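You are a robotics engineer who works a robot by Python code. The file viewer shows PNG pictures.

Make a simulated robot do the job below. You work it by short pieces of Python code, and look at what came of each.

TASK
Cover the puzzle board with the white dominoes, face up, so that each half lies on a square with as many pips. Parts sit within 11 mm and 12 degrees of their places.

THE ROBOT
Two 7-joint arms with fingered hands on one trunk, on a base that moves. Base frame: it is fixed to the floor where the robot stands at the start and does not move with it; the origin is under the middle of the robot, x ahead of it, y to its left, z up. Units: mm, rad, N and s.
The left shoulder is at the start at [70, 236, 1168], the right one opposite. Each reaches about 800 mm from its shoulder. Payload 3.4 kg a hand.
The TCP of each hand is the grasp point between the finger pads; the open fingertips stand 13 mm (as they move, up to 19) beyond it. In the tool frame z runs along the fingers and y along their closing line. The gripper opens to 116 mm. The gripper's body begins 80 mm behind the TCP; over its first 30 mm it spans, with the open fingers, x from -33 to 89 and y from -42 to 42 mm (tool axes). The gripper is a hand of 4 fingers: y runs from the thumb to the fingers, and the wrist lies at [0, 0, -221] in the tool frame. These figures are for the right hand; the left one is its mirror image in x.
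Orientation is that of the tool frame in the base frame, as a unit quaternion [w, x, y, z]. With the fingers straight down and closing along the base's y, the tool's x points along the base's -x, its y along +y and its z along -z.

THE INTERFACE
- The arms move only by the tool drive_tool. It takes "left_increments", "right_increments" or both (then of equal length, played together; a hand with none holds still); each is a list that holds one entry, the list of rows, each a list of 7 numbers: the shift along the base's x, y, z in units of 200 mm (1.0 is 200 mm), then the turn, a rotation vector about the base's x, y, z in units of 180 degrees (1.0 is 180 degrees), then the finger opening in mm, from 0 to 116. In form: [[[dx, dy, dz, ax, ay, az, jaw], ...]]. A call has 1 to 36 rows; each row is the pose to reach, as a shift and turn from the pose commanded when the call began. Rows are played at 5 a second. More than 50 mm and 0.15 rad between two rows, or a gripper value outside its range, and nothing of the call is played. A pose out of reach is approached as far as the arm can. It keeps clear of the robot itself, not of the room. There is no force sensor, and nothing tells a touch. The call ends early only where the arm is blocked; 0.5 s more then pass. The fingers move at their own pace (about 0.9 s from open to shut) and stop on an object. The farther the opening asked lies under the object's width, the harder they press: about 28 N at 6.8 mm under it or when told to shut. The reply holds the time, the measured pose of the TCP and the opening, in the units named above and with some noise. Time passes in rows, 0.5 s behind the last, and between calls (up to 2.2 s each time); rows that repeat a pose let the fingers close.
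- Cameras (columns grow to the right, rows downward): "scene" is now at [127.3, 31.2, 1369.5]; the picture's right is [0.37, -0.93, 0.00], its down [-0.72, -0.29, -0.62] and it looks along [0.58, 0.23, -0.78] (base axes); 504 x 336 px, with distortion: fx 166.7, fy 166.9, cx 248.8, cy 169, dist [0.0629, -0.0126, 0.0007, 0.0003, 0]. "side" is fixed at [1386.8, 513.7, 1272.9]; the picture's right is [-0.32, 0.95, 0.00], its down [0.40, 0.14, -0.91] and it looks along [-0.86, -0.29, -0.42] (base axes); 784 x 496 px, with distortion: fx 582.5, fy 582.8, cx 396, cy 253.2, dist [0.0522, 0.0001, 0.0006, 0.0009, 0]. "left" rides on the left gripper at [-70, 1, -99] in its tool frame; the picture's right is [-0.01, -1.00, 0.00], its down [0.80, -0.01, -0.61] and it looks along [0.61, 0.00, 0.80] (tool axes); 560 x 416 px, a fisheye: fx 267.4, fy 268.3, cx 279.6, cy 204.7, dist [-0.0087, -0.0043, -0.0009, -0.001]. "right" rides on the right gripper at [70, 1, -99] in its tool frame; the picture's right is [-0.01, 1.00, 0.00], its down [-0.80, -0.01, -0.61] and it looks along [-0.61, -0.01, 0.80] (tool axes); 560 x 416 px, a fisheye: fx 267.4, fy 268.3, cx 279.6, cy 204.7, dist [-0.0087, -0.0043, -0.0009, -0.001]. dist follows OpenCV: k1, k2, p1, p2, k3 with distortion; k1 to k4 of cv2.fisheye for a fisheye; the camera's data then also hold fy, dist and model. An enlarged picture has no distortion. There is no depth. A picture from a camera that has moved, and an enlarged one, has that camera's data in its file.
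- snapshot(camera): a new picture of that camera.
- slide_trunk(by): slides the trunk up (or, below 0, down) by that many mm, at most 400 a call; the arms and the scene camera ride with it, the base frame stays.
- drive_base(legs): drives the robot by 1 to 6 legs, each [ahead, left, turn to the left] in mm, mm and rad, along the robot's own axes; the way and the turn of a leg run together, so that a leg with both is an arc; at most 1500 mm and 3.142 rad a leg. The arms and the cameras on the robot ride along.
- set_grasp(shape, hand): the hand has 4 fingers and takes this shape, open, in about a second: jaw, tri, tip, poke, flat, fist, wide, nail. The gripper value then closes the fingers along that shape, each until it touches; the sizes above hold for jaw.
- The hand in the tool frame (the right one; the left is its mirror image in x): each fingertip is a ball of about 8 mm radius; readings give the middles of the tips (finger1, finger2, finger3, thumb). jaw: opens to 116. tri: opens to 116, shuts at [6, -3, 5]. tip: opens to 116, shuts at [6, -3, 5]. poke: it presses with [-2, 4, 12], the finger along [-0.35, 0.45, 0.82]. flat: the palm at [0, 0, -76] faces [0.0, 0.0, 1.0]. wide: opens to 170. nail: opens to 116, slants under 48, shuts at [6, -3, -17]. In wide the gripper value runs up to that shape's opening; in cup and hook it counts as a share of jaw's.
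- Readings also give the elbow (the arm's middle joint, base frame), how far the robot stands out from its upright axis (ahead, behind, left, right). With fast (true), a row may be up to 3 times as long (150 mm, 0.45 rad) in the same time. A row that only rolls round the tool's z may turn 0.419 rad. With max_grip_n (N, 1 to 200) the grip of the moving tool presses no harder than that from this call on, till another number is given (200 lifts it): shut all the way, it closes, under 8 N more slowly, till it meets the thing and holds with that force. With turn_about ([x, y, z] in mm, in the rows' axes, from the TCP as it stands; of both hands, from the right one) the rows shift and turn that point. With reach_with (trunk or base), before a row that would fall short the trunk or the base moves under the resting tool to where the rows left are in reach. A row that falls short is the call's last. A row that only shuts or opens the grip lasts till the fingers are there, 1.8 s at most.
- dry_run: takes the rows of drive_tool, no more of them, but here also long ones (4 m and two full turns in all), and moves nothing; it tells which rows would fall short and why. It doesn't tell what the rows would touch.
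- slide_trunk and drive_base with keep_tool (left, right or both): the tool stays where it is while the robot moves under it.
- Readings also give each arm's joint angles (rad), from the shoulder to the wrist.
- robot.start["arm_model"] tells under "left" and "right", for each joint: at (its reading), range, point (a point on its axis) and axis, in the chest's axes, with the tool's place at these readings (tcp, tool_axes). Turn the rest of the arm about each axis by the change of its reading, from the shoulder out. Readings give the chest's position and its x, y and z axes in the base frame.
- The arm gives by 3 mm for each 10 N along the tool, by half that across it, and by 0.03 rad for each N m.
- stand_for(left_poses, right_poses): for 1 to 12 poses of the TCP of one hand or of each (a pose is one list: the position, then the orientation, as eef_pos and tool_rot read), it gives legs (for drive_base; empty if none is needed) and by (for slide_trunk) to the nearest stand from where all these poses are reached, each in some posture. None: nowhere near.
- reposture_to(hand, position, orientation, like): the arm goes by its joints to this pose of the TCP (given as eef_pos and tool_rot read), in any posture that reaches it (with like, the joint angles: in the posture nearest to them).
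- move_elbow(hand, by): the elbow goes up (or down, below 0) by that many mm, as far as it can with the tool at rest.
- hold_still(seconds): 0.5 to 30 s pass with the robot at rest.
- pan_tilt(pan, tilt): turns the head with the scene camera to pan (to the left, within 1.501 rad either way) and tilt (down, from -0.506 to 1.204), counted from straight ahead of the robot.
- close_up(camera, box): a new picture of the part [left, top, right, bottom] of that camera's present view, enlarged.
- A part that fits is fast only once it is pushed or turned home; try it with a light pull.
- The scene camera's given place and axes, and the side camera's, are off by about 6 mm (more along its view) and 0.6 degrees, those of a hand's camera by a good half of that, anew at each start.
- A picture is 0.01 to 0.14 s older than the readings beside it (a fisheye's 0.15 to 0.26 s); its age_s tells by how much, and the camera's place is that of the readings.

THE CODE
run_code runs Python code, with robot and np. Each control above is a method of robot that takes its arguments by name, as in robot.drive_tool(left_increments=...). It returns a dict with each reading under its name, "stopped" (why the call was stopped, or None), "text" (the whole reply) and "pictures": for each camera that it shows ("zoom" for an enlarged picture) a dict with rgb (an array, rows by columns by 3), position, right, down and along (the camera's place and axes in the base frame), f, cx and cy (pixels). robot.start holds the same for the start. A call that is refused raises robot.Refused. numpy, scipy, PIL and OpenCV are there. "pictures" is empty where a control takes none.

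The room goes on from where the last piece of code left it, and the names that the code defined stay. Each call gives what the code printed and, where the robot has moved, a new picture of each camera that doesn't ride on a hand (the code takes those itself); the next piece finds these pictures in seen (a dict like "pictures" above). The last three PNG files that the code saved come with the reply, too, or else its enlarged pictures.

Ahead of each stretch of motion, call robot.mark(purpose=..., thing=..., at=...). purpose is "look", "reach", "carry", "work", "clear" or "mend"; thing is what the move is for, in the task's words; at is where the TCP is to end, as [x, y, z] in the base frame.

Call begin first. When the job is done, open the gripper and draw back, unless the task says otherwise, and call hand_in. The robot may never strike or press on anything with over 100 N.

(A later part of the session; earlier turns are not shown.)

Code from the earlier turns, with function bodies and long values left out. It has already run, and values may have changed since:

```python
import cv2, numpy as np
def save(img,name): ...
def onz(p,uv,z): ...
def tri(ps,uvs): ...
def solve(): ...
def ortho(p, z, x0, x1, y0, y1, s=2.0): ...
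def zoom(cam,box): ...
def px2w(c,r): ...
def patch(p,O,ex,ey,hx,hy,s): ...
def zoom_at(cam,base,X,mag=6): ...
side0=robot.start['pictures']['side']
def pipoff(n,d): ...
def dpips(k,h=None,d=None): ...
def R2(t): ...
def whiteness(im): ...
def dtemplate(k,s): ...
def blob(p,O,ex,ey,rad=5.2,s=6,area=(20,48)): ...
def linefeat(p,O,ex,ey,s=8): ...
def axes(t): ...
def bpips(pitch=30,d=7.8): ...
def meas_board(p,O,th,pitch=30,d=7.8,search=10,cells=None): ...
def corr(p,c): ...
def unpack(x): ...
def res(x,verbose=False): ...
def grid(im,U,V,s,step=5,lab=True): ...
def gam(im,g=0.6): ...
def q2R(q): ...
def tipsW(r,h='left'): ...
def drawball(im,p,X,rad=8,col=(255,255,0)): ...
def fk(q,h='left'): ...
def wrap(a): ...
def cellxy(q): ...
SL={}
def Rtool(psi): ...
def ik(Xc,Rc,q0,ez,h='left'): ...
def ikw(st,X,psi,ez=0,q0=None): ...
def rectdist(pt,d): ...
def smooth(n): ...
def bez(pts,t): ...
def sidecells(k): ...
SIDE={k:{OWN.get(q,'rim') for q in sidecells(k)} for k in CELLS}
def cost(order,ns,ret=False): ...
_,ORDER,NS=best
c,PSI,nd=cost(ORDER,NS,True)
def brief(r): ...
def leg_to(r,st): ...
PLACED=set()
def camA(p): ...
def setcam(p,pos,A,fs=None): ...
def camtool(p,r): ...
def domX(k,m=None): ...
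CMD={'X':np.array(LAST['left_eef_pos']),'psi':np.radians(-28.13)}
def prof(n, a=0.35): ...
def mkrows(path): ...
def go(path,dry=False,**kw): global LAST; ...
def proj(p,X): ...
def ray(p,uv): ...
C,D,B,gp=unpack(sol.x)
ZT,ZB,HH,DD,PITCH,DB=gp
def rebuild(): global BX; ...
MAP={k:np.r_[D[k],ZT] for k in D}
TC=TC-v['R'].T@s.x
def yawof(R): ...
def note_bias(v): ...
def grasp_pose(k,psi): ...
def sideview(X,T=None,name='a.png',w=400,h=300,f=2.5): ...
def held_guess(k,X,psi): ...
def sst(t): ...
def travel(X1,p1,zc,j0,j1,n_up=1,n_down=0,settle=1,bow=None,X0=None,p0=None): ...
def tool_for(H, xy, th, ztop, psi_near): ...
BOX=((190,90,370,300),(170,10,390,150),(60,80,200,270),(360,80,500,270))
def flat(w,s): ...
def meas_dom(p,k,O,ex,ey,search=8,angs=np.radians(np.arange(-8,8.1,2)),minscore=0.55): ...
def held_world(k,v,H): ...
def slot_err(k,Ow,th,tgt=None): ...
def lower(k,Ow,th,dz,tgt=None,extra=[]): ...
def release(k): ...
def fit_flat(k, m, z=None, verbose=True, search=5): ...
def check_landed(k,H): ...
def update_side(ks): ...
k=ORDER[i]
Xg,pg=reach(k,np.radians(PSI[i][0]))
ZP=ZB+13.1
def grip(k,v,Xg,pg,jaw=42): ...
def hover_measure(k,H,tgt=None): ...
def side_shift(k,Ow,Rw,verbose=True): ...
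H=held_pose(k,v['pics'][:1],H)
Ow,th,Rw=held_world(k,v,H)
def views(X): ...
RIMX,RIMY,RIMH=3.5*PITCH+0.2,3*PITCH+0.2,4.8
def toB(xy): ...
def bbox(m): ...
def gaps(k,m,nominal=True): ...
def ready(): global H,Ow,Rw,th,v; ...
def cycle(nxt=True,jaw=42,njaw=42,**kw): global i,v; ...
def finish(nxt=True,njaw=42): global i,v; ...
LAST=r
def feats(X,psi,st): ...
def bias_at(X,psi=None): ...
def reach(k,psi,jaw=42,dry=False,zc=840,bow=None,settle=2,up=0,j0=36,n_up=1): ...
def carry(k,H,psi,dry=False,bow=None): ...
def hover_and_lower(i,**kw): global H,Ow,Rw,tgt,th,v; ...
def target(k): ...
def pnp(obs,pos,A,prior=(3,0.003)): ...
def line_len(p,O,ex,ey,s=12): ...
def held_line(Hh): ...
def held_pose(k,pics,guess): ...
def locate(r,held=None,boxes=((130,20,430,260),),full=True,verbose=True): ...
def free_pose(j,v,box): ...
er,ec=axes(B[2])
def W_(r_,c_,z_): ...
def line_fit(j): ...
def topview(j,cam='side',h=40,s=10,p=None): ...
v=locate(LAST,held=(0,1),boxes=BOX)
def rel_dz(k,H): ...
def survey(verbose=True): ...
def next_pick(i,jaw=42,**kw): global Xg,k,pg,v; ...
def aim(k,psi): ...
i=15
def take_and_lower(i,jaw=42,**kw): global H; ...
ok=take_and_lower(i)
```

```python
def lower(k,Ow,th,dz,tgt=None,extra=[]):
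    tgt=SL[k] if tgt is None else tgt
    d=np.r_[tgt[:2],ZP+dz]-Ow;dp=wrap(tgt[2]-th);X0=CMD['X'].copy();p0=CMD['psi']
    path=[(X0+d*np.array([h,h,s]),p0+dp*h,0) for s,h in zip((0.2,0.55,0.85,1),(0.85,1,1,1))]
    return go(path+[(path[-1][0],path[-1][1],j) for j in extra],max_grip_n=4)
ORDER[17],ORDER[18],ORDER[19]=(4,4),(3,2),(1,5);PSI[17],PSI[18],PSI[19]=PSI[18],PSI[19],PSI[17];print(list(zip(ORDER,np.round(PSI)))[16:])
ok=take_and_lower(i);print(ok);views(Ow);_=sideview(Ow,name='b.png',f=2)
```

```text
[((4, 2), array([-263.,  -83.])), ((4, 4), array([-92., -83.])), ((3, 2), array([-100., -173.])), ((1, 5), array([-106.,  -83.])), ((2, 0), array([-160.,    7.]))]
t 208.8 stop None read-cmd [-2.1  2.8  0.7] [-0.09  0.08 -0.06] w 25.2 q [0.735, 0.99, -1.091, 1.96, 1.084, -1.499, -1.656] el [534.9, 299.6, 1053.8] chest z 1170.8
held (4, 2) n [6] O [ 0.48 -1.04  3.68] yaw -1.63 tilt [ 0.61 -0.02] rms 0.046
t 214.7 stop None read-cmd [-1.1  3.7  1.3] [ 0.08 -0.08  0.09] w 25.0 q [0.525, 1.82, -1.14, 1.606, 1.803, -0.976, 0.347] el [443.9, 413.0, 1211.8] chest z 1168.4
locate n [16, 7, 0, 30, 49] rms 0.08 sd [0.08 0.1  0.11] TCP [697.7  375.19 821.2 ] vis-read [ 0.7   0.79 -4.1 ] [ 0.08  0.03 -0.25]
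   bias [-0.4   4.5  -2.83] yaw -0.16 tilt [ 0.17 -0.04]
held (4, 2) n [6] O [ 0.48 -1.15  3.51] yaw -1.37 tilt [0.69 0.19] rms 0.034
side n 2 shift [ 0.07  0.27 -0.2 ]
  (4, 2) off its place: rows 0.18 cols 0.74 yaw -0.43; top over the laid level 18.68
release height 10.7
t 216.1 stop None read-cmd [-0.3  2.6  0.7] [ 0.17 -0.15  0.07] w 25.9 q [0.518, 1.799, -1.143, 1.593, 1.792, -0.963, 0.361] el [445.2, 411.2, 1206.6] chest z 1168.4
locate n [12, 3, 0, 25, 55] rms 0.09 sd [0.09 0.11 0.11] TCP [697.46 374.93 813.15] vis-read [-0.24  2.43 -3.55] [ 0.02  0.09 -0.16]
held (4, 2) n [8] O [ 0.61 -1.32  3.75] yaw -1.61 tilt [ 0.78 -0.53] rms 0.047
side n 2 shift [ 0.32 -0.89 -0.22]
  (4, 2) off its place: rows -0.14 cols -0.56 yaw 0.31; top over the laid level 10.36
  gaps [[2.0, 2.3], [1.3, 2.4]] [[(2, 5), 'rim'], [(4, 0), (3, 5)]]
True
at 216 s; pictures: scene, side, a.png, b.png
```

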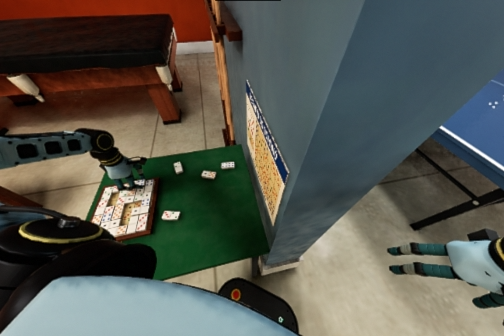

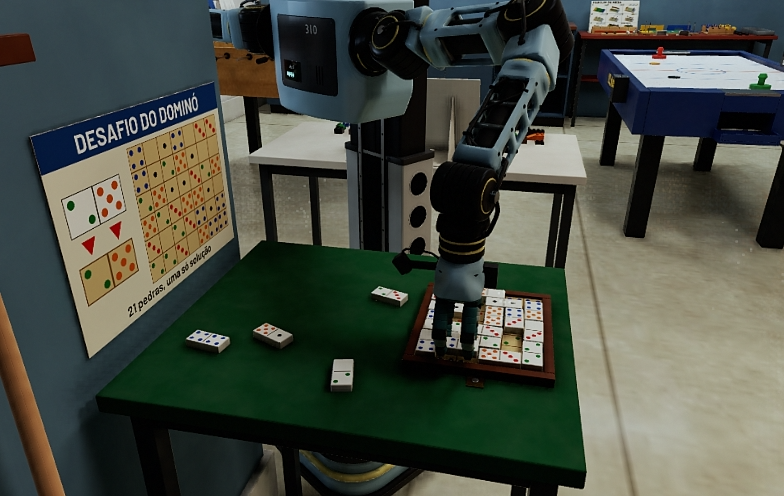

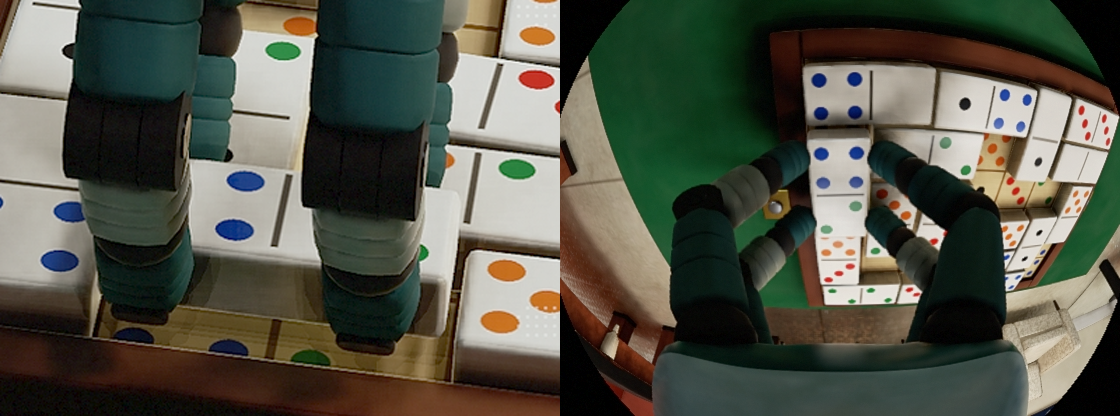

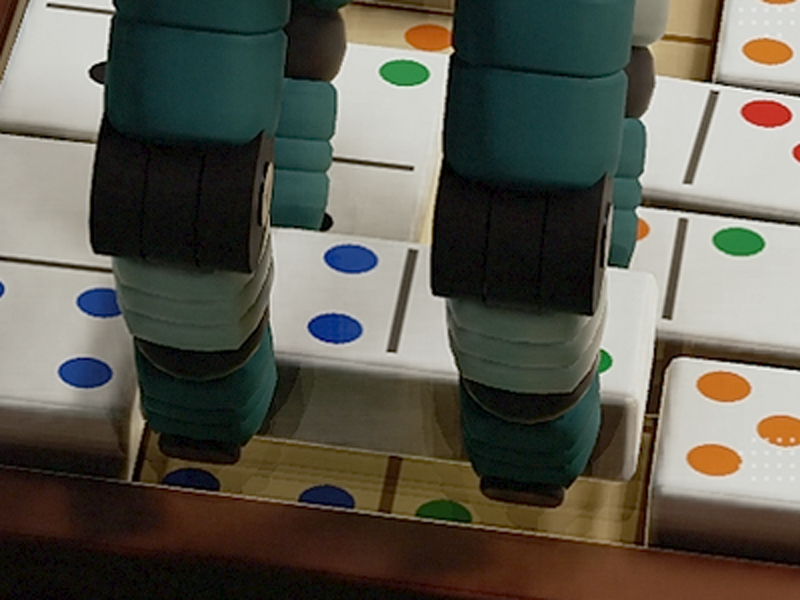

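```python
Xc=v['X']+v['R']@TC;p=corr(zoom_at('side',side0,Xc),C['side'])
im,ok_,U,V=patch(p,v['X']+[0,0,110],v['R'][:,0],np.array([0,0,1.]),120,60,4);save(grid(gam(im,0.5),U,V,4,step=10),'c.png')
sp=corr(robot.snapshot(camera='scene')['pictures']['scene'],C['scene']);sp_raw=robot.snapshot(camera='scene')['pictures']['scene']
pz=corr(zoom('scene',[225,60,315,240]),C['scene']);ps=corr(zoom('side',[20,70,250,370]),C['side'])
for w in (0,):
    O=np.array([446,-143,0.])+np.array([er[0],er[1],0])*250+[0,0,950]
    a,ok_,U,V=patch(pz,O,er,np.array([0,0,1.]),280,200,1.2);b_,ok_,U,V=patch(ps,O,er,np.array([0,0,1.]),280,200,1.2)
    save((0.5*gam(a)+0.5*gam(b_)),'a.png')
print('wall distance of 4-4',(MAP[(4,4)][:2]-[446,-143])@ec[:2])
print(finish(nxt=False))
```

```text
wall distance of 4-4 115.50605444759336
t 217.7 stop None read-cmd [-0.6  2.1 -0.1] [ 0.08 -0.08  0.07] w 35.0 q [0.52, 1.805, -1.14, 1.597, 1.794, -0.969, 0.361] el [442.6, 412.5, 1210.0] chest z 1168.4
held (4, 2) n [8] O [ 2.39 -1.22 16.53] yaw -2.40 tilt [0.71 0.03] rms 0.046
  (4, 2) off its place: rows -0.62 cols 1.69 yaw 1.09; top over the laid level -0.39
   tilt [-0.   0.5]
True
at 218 s; pictures: scene, side, c.png, a.png, b.png
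```

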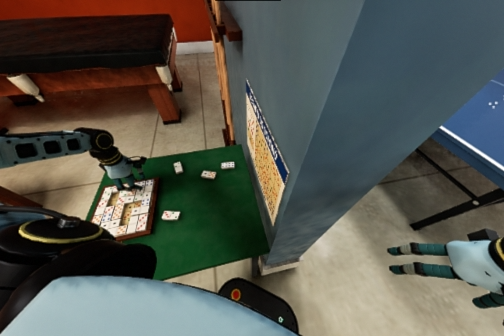

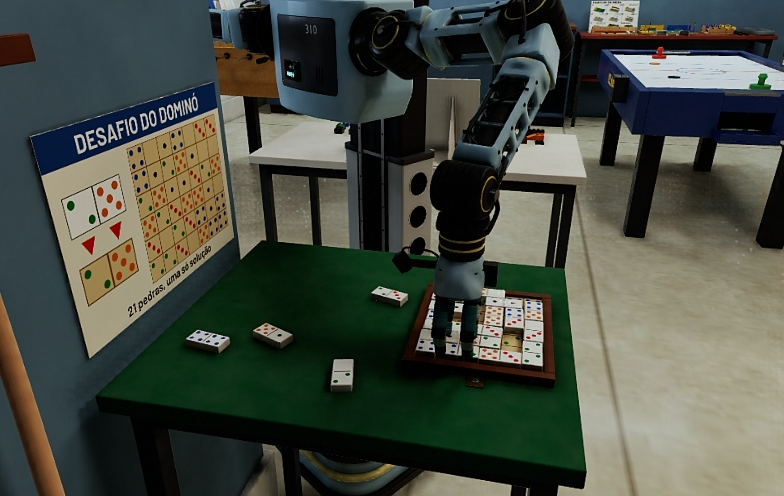

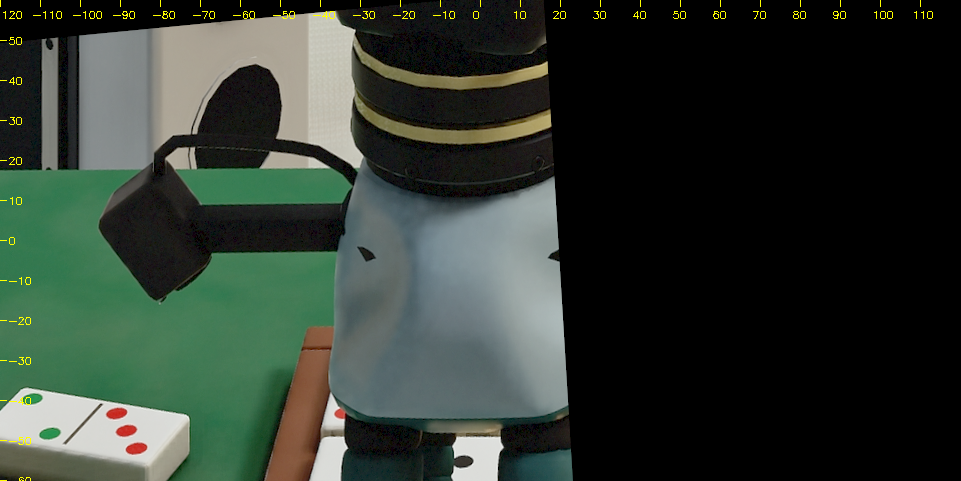

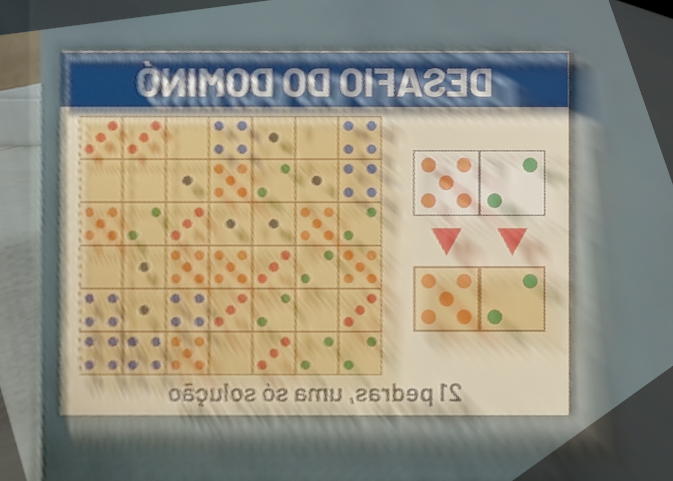

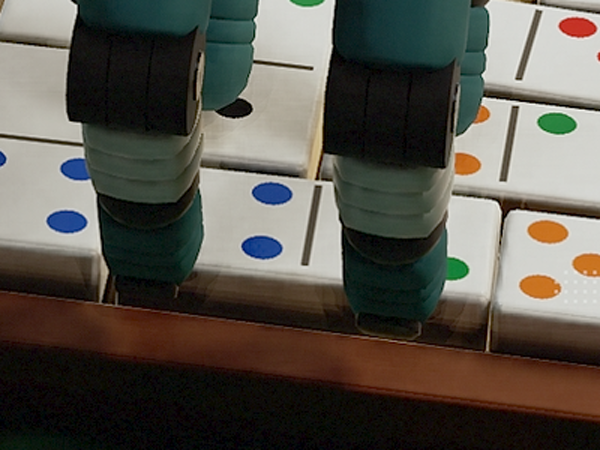

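```python
for w in range(-4,13,2):
    O=np.array([446,-143,0.])+er*330+[0,0,900]+ec*w
    a,_,U,V=patch(pz,O,er,np.array([0,0,1.]),100,80,1);b_,_,U,V=patch(ps,O,er,np.array([0,0,1.]),100,80,1)
    a=cv2.GaussianBlur(whiteness(a),(0,0),3);b_=cv2.GaussianBlur(whiteness(b_),(0,0),3);print(w,np.corrcoef(a.ravel(),b_.ravel())[0,1].round(3),end='; ')
Xg_,pg_=grasp_pose((4,4),np.radians(-92))
for c_ in ([-95,-16,-110],[-95,16,-110]): print((Xg_+Rtool(pg_)@c_-[446,-143,0])@ec)
```

```text
-4 0.215; -2 0.335; 0 0.551; 2 0.888; 4 0.808; 6 0.459; 8 0.177; 10 0.006; 12 -0.098; 24.108012810422125
19.077693344101856
at 218 s; pictures: none, as the robot has not moved
```

```python
i=17;ok=next_pick(i);print(ok);views(Xg);print(gaps(k,target(k),nominal=False))
```

```text
t 221.9 stop None read-cmd [-0.6  2.9 -0. ] [ 0.08 -0.08 -0.03] w 41.8 q [0.909, 0.754, -0.997, 1.279, 1.101, -1.51, 0.848] el [560.1, 235.7, 1048.1] chest z 1170.3
survey: 0-0 (-0.8 -0.6 -0.0); 0-1 (2.0 0.4 -0.9); 0-5 (1.2 -0.5 0.0); 1-1 (-0.1 -1.9 0.9); 1-3 (-0.8 0.6 -4.3); 1-4 (0.9 2.0 -0.6); 2-1 (-0.7 0.1 -0.2); 2-2 (-0.6 -1.3 -0.4); 2-5 (-0.5 -0.2 -0.5); 3-0 (0.3 0.5 -0.6); 3-3 (-0.5 -0.2 -0.3); 3-4 (-1.2 1.0 1.5); 3-5 (0.9 -0.2 -0.1); 4-0 (-0.2 0.8 1.0); 4-2 (-0.6 1.5 1.1); 5-4 (0.2 0.3 -0.2); 5-5 (0.1 -0.2 -0.1)
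locate n [13, 4, 0, 0, 15] rms 0.08 sd [0.23 0.17 0.41] TCP [774.22  12.19 792.02] vis-read [ 0.32 -0.41 -3.98] [-0.   -0.14 -0.09]
   bias [-0.25  2.46 -4.02] yaw -0.12 tilt [ 0.07 -0.22]
grasp err [-0.35  0.7  -1.16]
True
(array([[1.972, 1.972],
       [2.466, 2.466]]), [['rim', (1, 1)], [(0, 5), 'rim']])
at 222 s; pictures: scene, side, a.png
```

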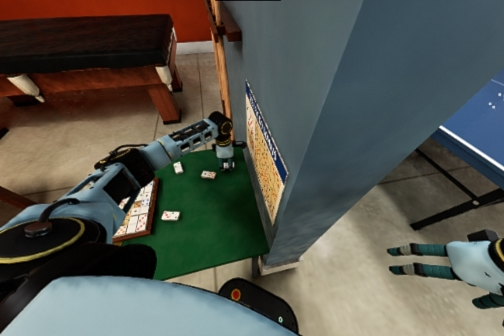

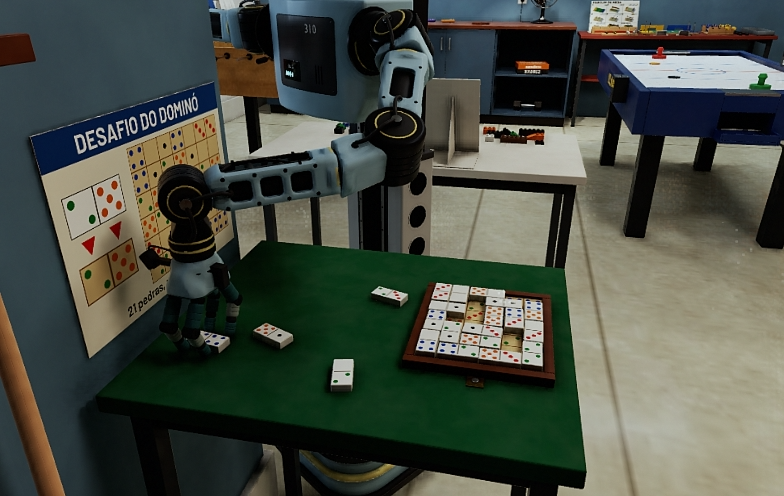

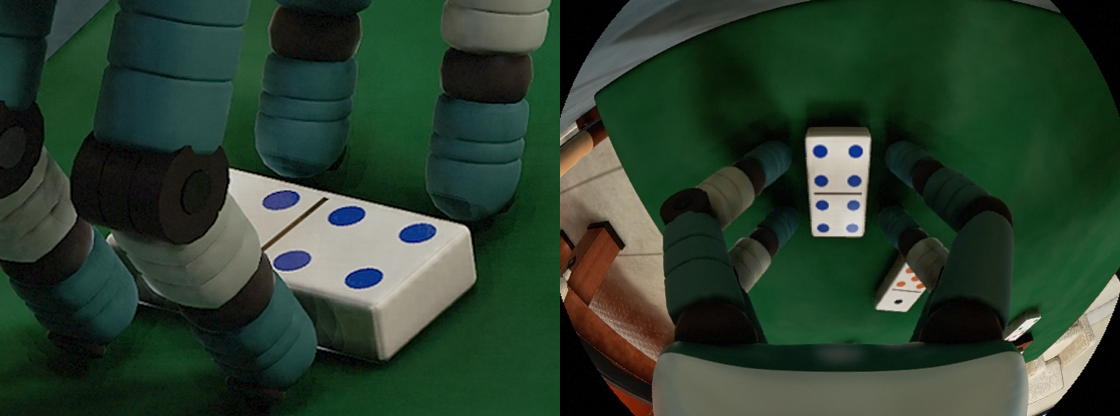

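```python
v['X'][2]+=0.5
ok=take_and_lower(i);print(ok);views(Ow);_=sideview(Ow,name='b.png',f=2)
```

```text
t 223.9 stop None read-cmd [-0.6  2.4  0.8] [ 0.08 -0.08 -0.16] w 25.6 q [0.911, 0.75, -0.997, 1.274, 1.101, -1.511, 0.848] el [561.2, 231.9, 1050.4] chest z 1170.3
held (4, 4) n [8] O [0.51 0.07 3.52] yaw -0.28 tilt [0.88 0.32] rms 0.036
t 228.3 stop None read-cmd [-2.2  3.1 -0.4] [ 0.32  0.02 -0.05] w 25.6 q [0.677, 2.302, -1.744, 2.035, 1.868, -0.572, 0.115] el [334.9, 411.8, 1297.2] chest z 1173.5
locate n [3, 13, 31, 0, 64] rms 0.08 sd [0.12 0.16 0.14] TCP [506.48 443.18 820.23] vis-read [-0.52  1.98 -2.87] [-0.08 -0.03 -0.07]
   bias [-2.69  5.05 -3.31] yaw -0.12 tilt [ 0.24 -0.01]
held (4, 4) n [7] O [0.57 0.16 3.65] yaw -0.48 tilt [0.9  0.51] rms 0.038
side n 1 shift [ 0.36 -0.4  -0.71]
  (4, 4) off its place: rows -0.39 cols 0.51 yaw 0.09; top over the laid level 17.05
release height 10.6
t 229.6 stop None read-cmd [-1.6  3.3  1. ] [ 0.09 -0.24  0.04] w 24.4 q [0.675, 2.281, -1.751, 2.025, 1.859, -0.559, 0.127] el [340.3, 412.1, 1292.8] chest z 1173.5
locate n [2, 13, 31, 0, 63] rms 0.08 sd [0.12 0.15 0.15] TCP [508.01 441.88 813.99] vis-read [ 0.01  0.88 -4.01] [ 0.08  0.17 -0.08]
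held (4, 4) n [9] O [ 0.59 -0.25  4.21] yaw 0.09 tilt [ 0.29 -0.1 ] rms 0.045
side n 3 shift [ 0.16  0.37 -0.34]
  (4, 4) off its place: rows 0.47 cols -0.15 yaw -0.49; top over the laid level 10.61
  gaps [[2.2, 1.3], [2.2, 2.5]] [['rim', (1, 1)], [(0, 5), 'rim']]
True
at 230 s; pictures: scene, side, a.png, b.png
```

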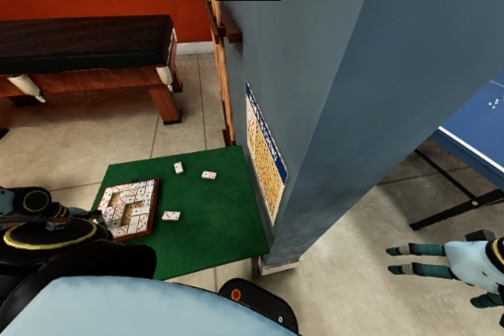

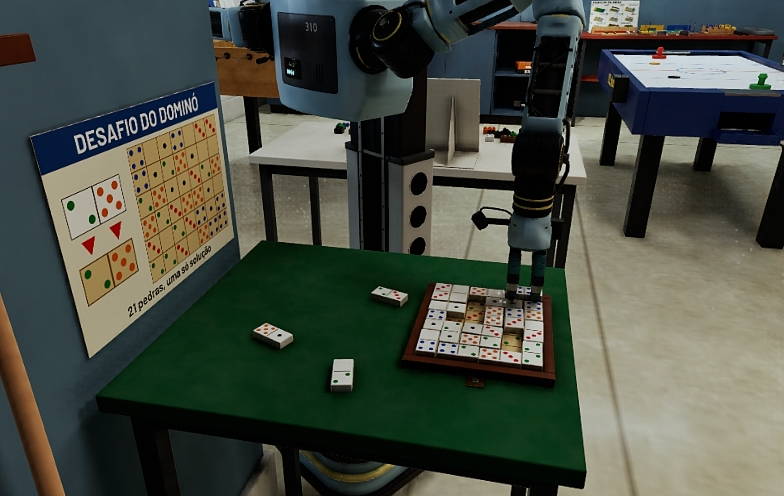

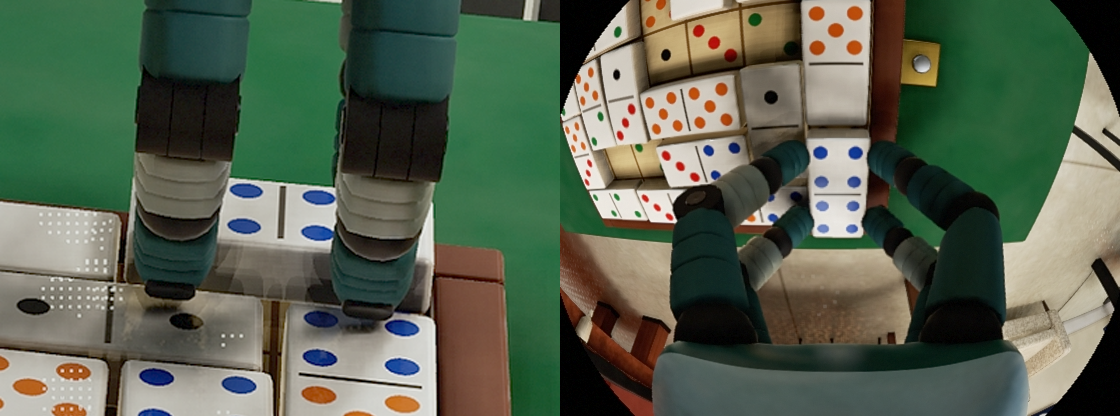

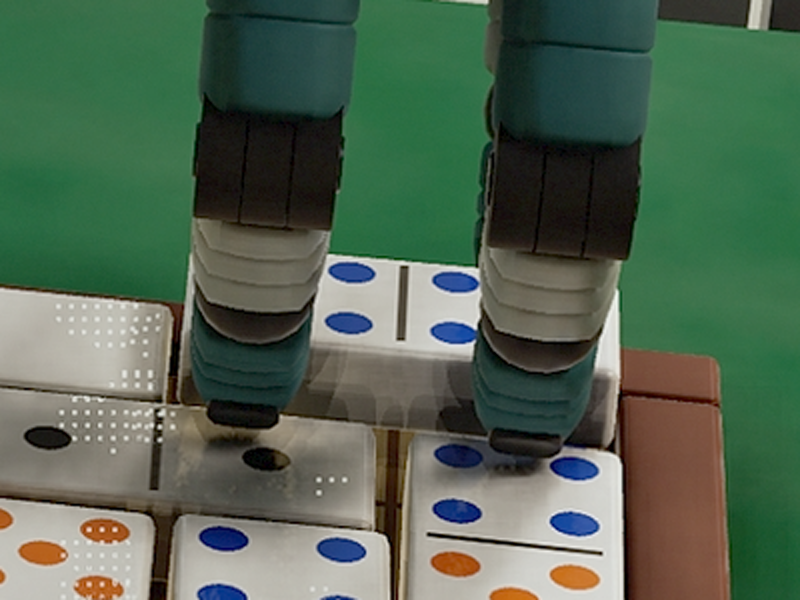

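```python
print(finish());print(gaps(k,target(k),nominal=False))
def plan_view(name='c.png',s=4,cam='side'):
    p=corr(zoom('side',[400,270,565,385]),C['side'])
    im,ok,U,V=patch(p,np.r_[B[:2],ZP],-ec,er,110,125,s);im=grid(gam(im,0.8),U,V,s,step=10)
    for j in SL:
        if j not in PLACED:
            lo,hi=bbox(SL[j]);cv2.rectangle(im,(int((110-hi[1])*s),int((125-hi[0])*s)),(int((110-lo[1])*s),int((125-lo[0])*s)),(0,255,255),1)
    save(im,name)
plan_view()
```

```text
t 231.1 stop None read-cmd [-2.9  2.8 -0.2] [ 0.25 -0.07  0.04] w 35.0 q [0.675, 2.292, -1.747, 2.03, 1.862, -0.565, 0.122] el [338.3, 416.2, 1292.7] chest z 1173.5
held (4, 4) n [10] O [-0.03 -0.26 17.46] yaw -0.31 tilt [0.8  0.06] rms 0.038
  (4, 4) off its place: rows 0.08 cols -1.44 yaw -0.08; top over the laid level -0.07
   tilt [-0.1  0.6]
t 234.2 stop None read-cmd [-1.6  3.4  1. ] [ 0.    0.   -0.01] w 41.3 q [0.456, 1.871, -1.213, 2.323, 1.234, -0.857, 0.951] el [435.9, 413.5, 1226.7] chest z 1170.5
survey: 0-0 (-0.8 -0.6 -0.0); 0-1 (2.1 0.4 -0.9); 0-5 (1.2 -0.5 0.0); 1-1 (-0.2 -2.0 0.9); 1-3 (-0.8 0.6 -4.3); 1-4 (0.9 2.0 -0.6); 2-1 (-0.7 0.1 -0.2); 2-2 (-0.7 -1.4 -0.4); 2-5 (-0.4 -0.1 -0.5); 3-0 (0.1 0.5 -0.6); 3-3 (-0.5 -0.1 -0.4); 3-4 (-1.2 1.0 1.5); 3-5 (0.9 -0.2 -0.1); 4-0 (-0.1 0.8 1.0); 4-2 (-0.6 1.5 1.1); 4-4 (0.2 -1.4 -0.1); 5-4 (0.0 0.2 -0.2); 5-5 (0.3 -0.1 -0.1)
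locate n [7, 2, 0, 0, 23] rms 0.10 sd [0.16 0.12 0.34] TCP [556.99 222.03 792.76] vis-read [ 0.79 -1.07 -3.94] [ 0.11  0.06 -0.1 ]
   bias [-0.84  2.37 -2.92] yaw -0.11 tilt [0.11 0.06]
grasp err [ 0.57 -0.55 -0.41]
True
(array([[ 2.255, 99.   ],
       [ 1.486,  1.486]]), [[(0, 5), None], [(0, 1), (1, 1)]])
at 234 s; pictures: scene, side, b.png, a.png, c.png
```

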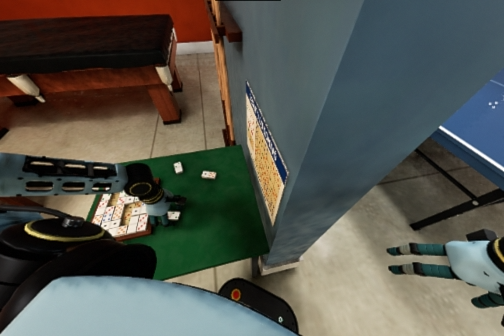

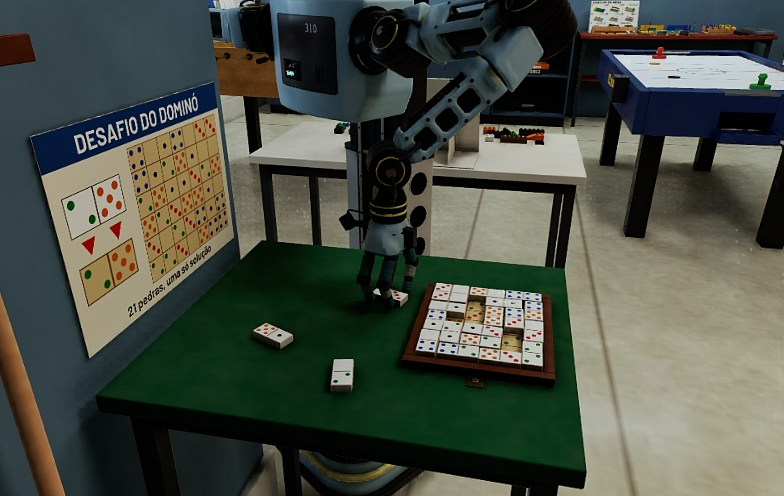

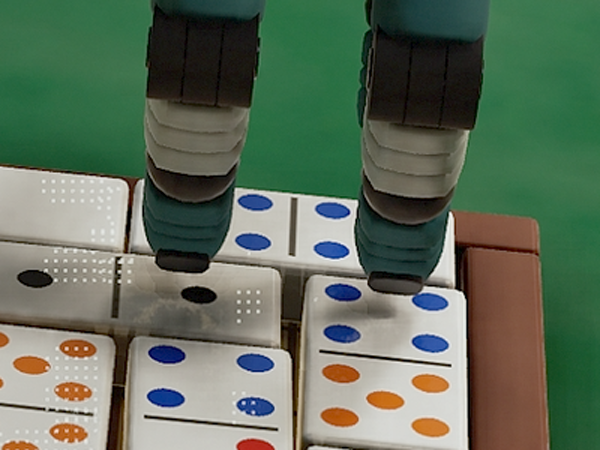

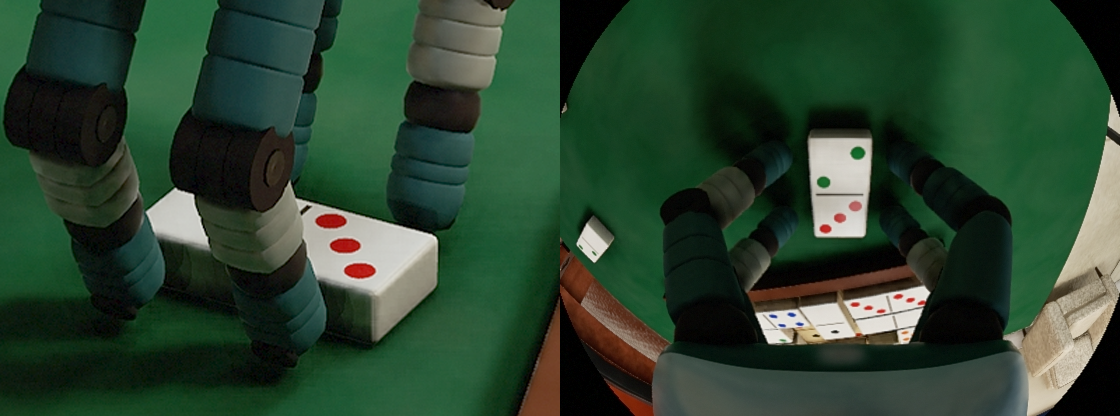

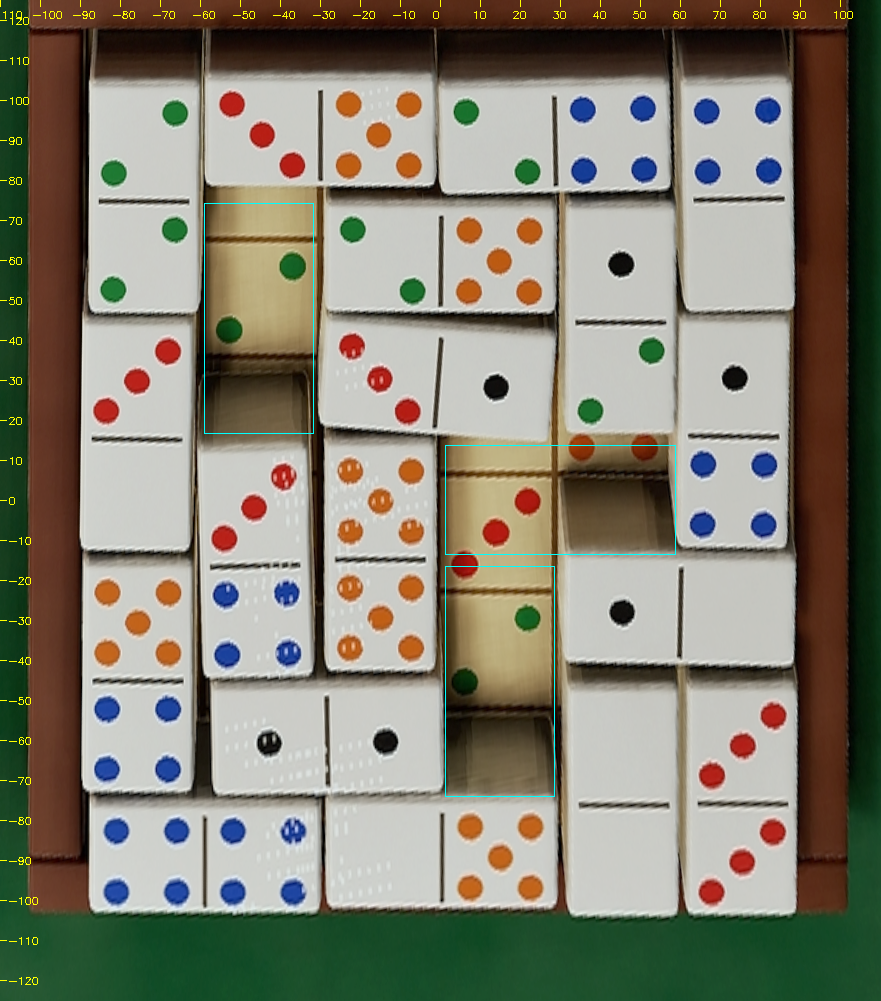

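```python
def fromB(r_,c_): return B[:2]+R2(B[2])@[r_,c_]
OVR={(3,2):np.r_[fromB(-19,-15.2),SL[(3,2)][2]]}
def aim(k,psi): return OVR.get(k,target(k))
def lower(k,Ow,th,dz,tgt=None,extra=[]):
    tgt=SL[k] if tgt is None else tgt
    d=np.r_[tgt[:2],ZP+dz]-Ow;dp=wrap(tgt[2]-th);X0=CMD['X'].copy();p0=CMD['psi']
    path=[(X0+d*np.array([h,h,s]),p0+dp*h,0) for s,h in zip((0.2,0.55,0.85,1),(0.85,1,1,1))]
    return go(path+[(path[-1][0],path[-1][1],j) for j in extra],max_grip_n=10 if k in OVR else 4)
ok=take_and_lower(i);print(ok,toB(Ow));views(Ow);_=sideview(Ow,name='b.png',f=2)
```

```text
t 235.5 stop None read-cmd [-1.5  3.5  1.1] [ 0.09  0.07 -0.01] w 23.6 q [0.456, 1.871, -1.213, 2.323, 1.234, -0.857, 0.951] el [435.9, 413.5, 1226.7] chest z 1170.5
held (3, 2) n [6] O [0.92 1.   4.16] yaw -1.20 tilt [0.45 1.5 ] rms 0.030
t 238.8 stop None read-cmd [-1.8  3.   1. ] [-0.01  0.23  0.28] w 23.1 q [0.602, 2.122, -1.445, 2.011, 1.761, -0.728, -1.147] el [383.7, 415.2, 1270.7] chest z 1170.5
locate n [34, 16, 5, 17, 76] rms 0.08 sd [0.06 0.09 0.07] TCP [586.12 377.09 822.15] vis-read [ 1.02 -1.01 -3.25] [ 0.11  0.01 -0.04]
   bias [-0.75  1.96 -2.3 ] yaw 0.24 tilt [0.09 0.24]
held (3, 2) n [6] O [0.66 0.39 3.62] yaw -0.87 tilt [0.59 0.9 ] rms 0.041
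side n 5 shift [ 0.18  0.49 -0.44]
  (3, 2) off its place: rows 0.30 cols 0.26 yaw -0.09; top over the laid level 19.26
release height 10.6
t 239.9 stop None read-cmd [-2.   3.5  3.1] [0.1  0.35 0.19] w 23.4 q [0.593, 2.101, -1.454, 2.0, 1.745, -0.712, -1.134] el [385.5, 416.3, 1265.9] chest z 1170.6
locate n [23, 14, 6, 16, 73] rms 0.08 sd [0.06 0.09 0.07] TCP [585.84 377.44 814.74] vis-read [ 1.24 -0.86 -4.16] [-0.01 -0.12 -0.1 ]
held (3, 2) n [6] O [0.64 0.4  3.47] yaw -0.84 tilt [1.02 1.18] rms 0.041
side n 6 shift [ 0.25 -0.13 -0.26]
  (3, 2) off its place: rows 0.03 cols 0.01 yaw -0.18; top over the laid level 12.19
  gaps [[27.9, 99.0], [2.1, 0.7]] [[(0, 5), None], [(0, 1), (1, 1)]]
False [-18.968 -15.193]
at 240 s; pictures: scene, side, a.png, b.png
```

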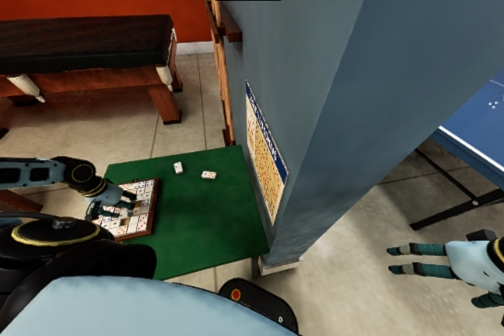

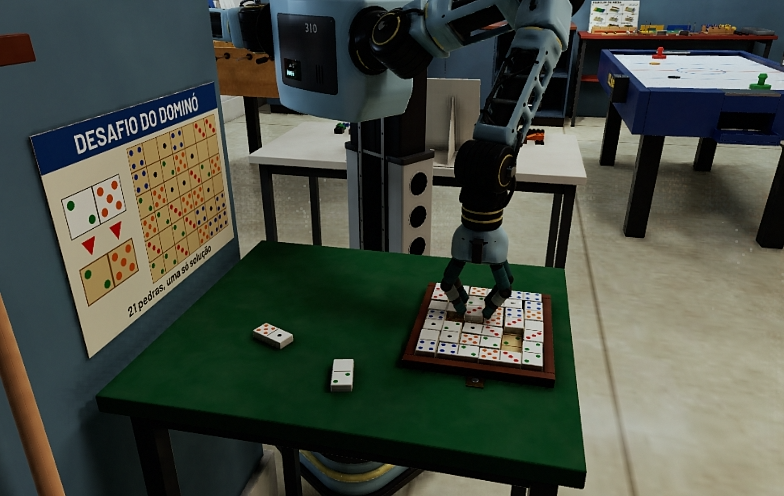

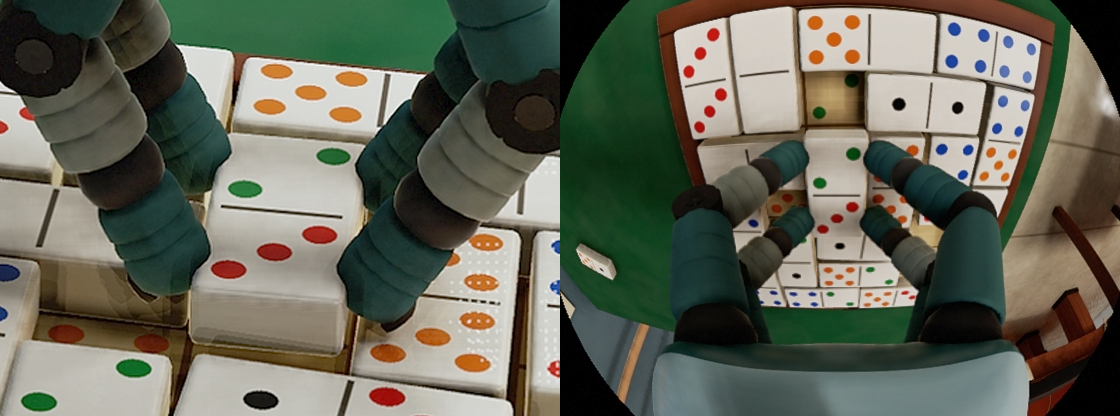

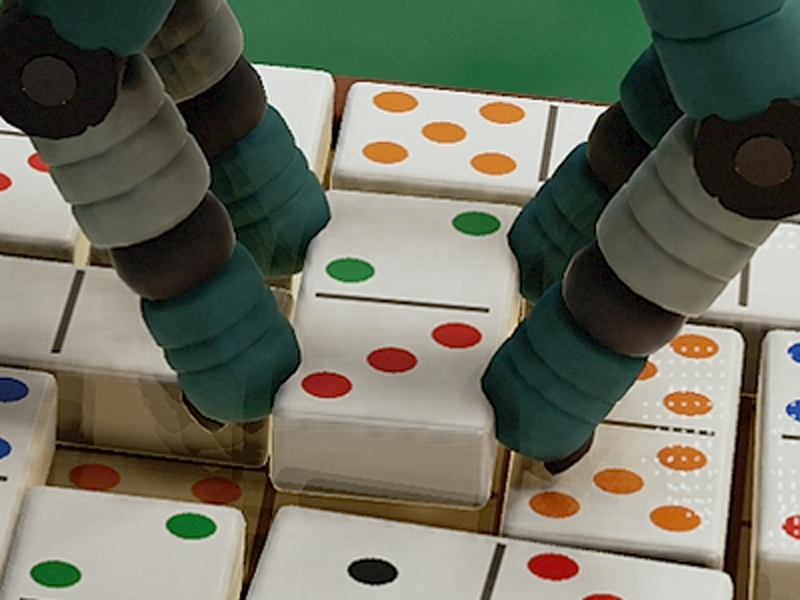

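```python
X0=CMD['X'].copy();p0=CMD['psi']
robot.mark(purpose='mend',thing='white domino 1-3',at=[float(a) for a in (v['X']+6.9*er).round()])
r=go([(X0+d*er+c_*ec+[0,0,z_],p0,0) for d,c_,z_ in ((1.8,-0.3,-0.3),(4,-0.3,-0.7),(5.8,-0.3,-0.7),(6.8,-0.3,-0.7),(6.9,-0.3,-0.7))])
tgt=np.r_[fromB(-12.15,-15.5),SL[k][2]];ready();print(toB(Ow));survey();views(Ow);_=sideview(Ow,name='b.png',f=2)
```

```text
t 241.1 stop None read-cmd [-1.1  3.5  2. ] [0.11 0.01 0.08] w 23.1 q [0.595, 2.087, -1.447, 1.981, 1.747, -0.716, -1.134] el [387.7, 417.6, 1266.8] chest z 1170.5
locate n [22, 15, 5, 17, 72] rms 0.09 sd [0.07 0.1  0.07] TCP [591.72 378.34 812.84] vis-read [-0.68 -0.46 -4.26] [ 0.05 -0.1   0.01]
held (3, 2) n [6] O [0.6  0.33 3.5 ] yaw -0.78 tilt [0.69 0.78] rms 0.041
side n 6 shift [ 0.12 -0.05 -0.21]
  (3, 2) off its place: rows -1.01 cols 0.69 yaw -0.23; top over the laid level 10.31
  gaps [[33.7, 99.0], [2.4, 0.3]] [[(0, 5), None], [(0, 1), (1, 1)]]
[-13.164 -14.812]
survey: 0-0 unseen; 0-1 unseen; 0-5 unseen; 1-1 unseen; 1-3 (0.9 0.7 -2.0) MOVED 1.7; 1-4 (0.8 2.0 -0.5); 2-1 (-0.8 0.1 -0.1); 2-2 (-0.6 -1.3 -0.4); 2-5 (-0.5 -0.2 -0.5); 3-0 (0.3 0.5 -0.6); 3-3 unseen; 3-4 (-1.2 1.0 1.5); 3-5 (0.9 -0.2 -0.1); 4-0 (-0.2 0.8 1.0); 4-2 (-0.6 1.5 1.1); 4-4 (0.1 -1.5 -0.0); 5-4 (0.2 0.3 -0.2); 5-5 unseen
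at 241 s; pictures: scene, side, a.png, b.png
```

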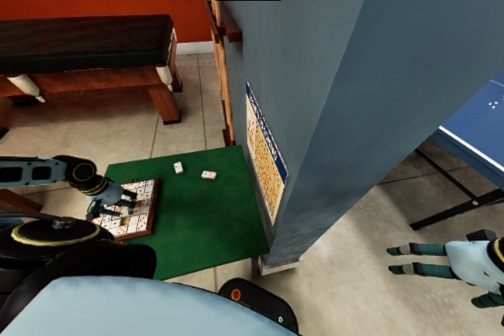

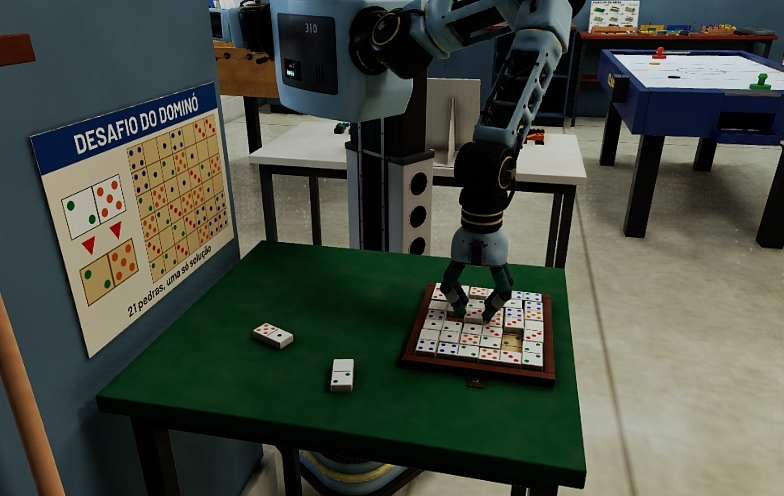

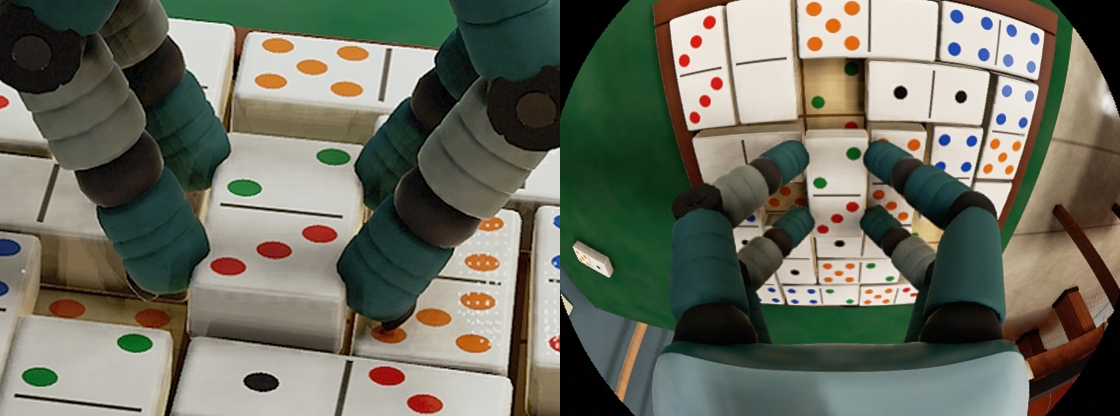

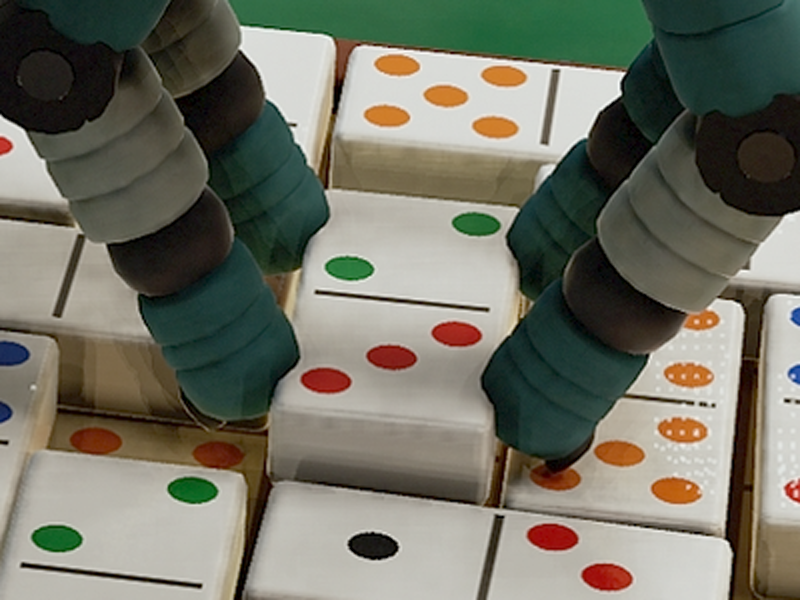

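```python
LW,WW=58.2,28.0
X0=CMD['X'].copy();p0=CMD['psi'];c0=toB(Ow);tgt=np.r_[fromB(-44.6,-16.6),SL[k][2]];dp=wrap(tgt[2]-th)
dr=-44.6-c0[0];dc=-16.7-c0[1]
robot.mark(purpose='carry',thing='white domino 3-2',at=[float(a) for a in (v['X']+dr*er+dc*ec).round()])
r=go([(X0+dr*s*er+dc*h*ec+[0,0,0.5*h],p0+dp*h,0) for s,h in ((0.02,0.8),(0.06,1),(0.16,1),(0.38,1),(0.65,1),(0.87,1),(0.98,1),(1,1),(1,1))],max_grip_n=5)
ready();print(toB(Ow));survey();views(Ow);_=sideview(Ow,name='b.png',f=2)
```

```text
t 243.0 stop None read-cmd [11.2  3.6  1.7] [ 0.29 -1.25 -1.18] w 23.1 q [0.581, 2.162, -1.489, 2.087, 1.689, -0.634, -1.101] el [377.2, 416.2, 1278.7] chest z 1169.6
locate n [22, 8, 8, 16, 69] rms 0.18 sd [0.08 0.11 0.09] TCP [574.46 373.37 813.89] vis-read [ 0.76 -0.03 -3.41] [0.02 0.08 0.08]
held (3, 2) n [7] O [ 1.11 -0.21  3.66] yaw 0.34 tilt [ 0.73 -0.39] rms 0.038
side n 4 shift [-0.4   0.14  0.76]
  (3, 2) off its place: rows 13.81 cols -0.39 yaw -2.33; top over the laid level 12.19
  gaps [[14.9, 99.0], [-1.5, 0.7]] [[(0, 5), None], [(0, 1), (1, 1)]]
[-30.786 -16.992]
survey: 0-0 unseen; 0-1 unseen; 0-5 unseen; 1-1 unseen; 1-3 (1.3 0.7 -1.4); 1-4 (0.9 2.0 -0.6); 2-1 (-0.7 0.1 -0.2); 2-2 (-0.7 -1.4 -0.4); 2-5 (-0.4 -0.1 -0.5); 3-0 (0.1 0.5 -0.6); 3-3 (-0.5 -0.2 -0.3); 3-4 (-1.2 1.0 1.5); 3-5 (0.9 -0.2 -0.1); 4-0 (-0.1 0.8 1.0); 4-2 (-0.6 1.5 1.1); 4-4 (-1.3 -1.3 -0.0) MOVED 1.5; 5-4 (0.0 0.2 -0.2); 5-5 (-3.2 -1.1 -0.6) MOVED 3.6
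at 243 s; pictures: scene, side, a.png, b.png
```

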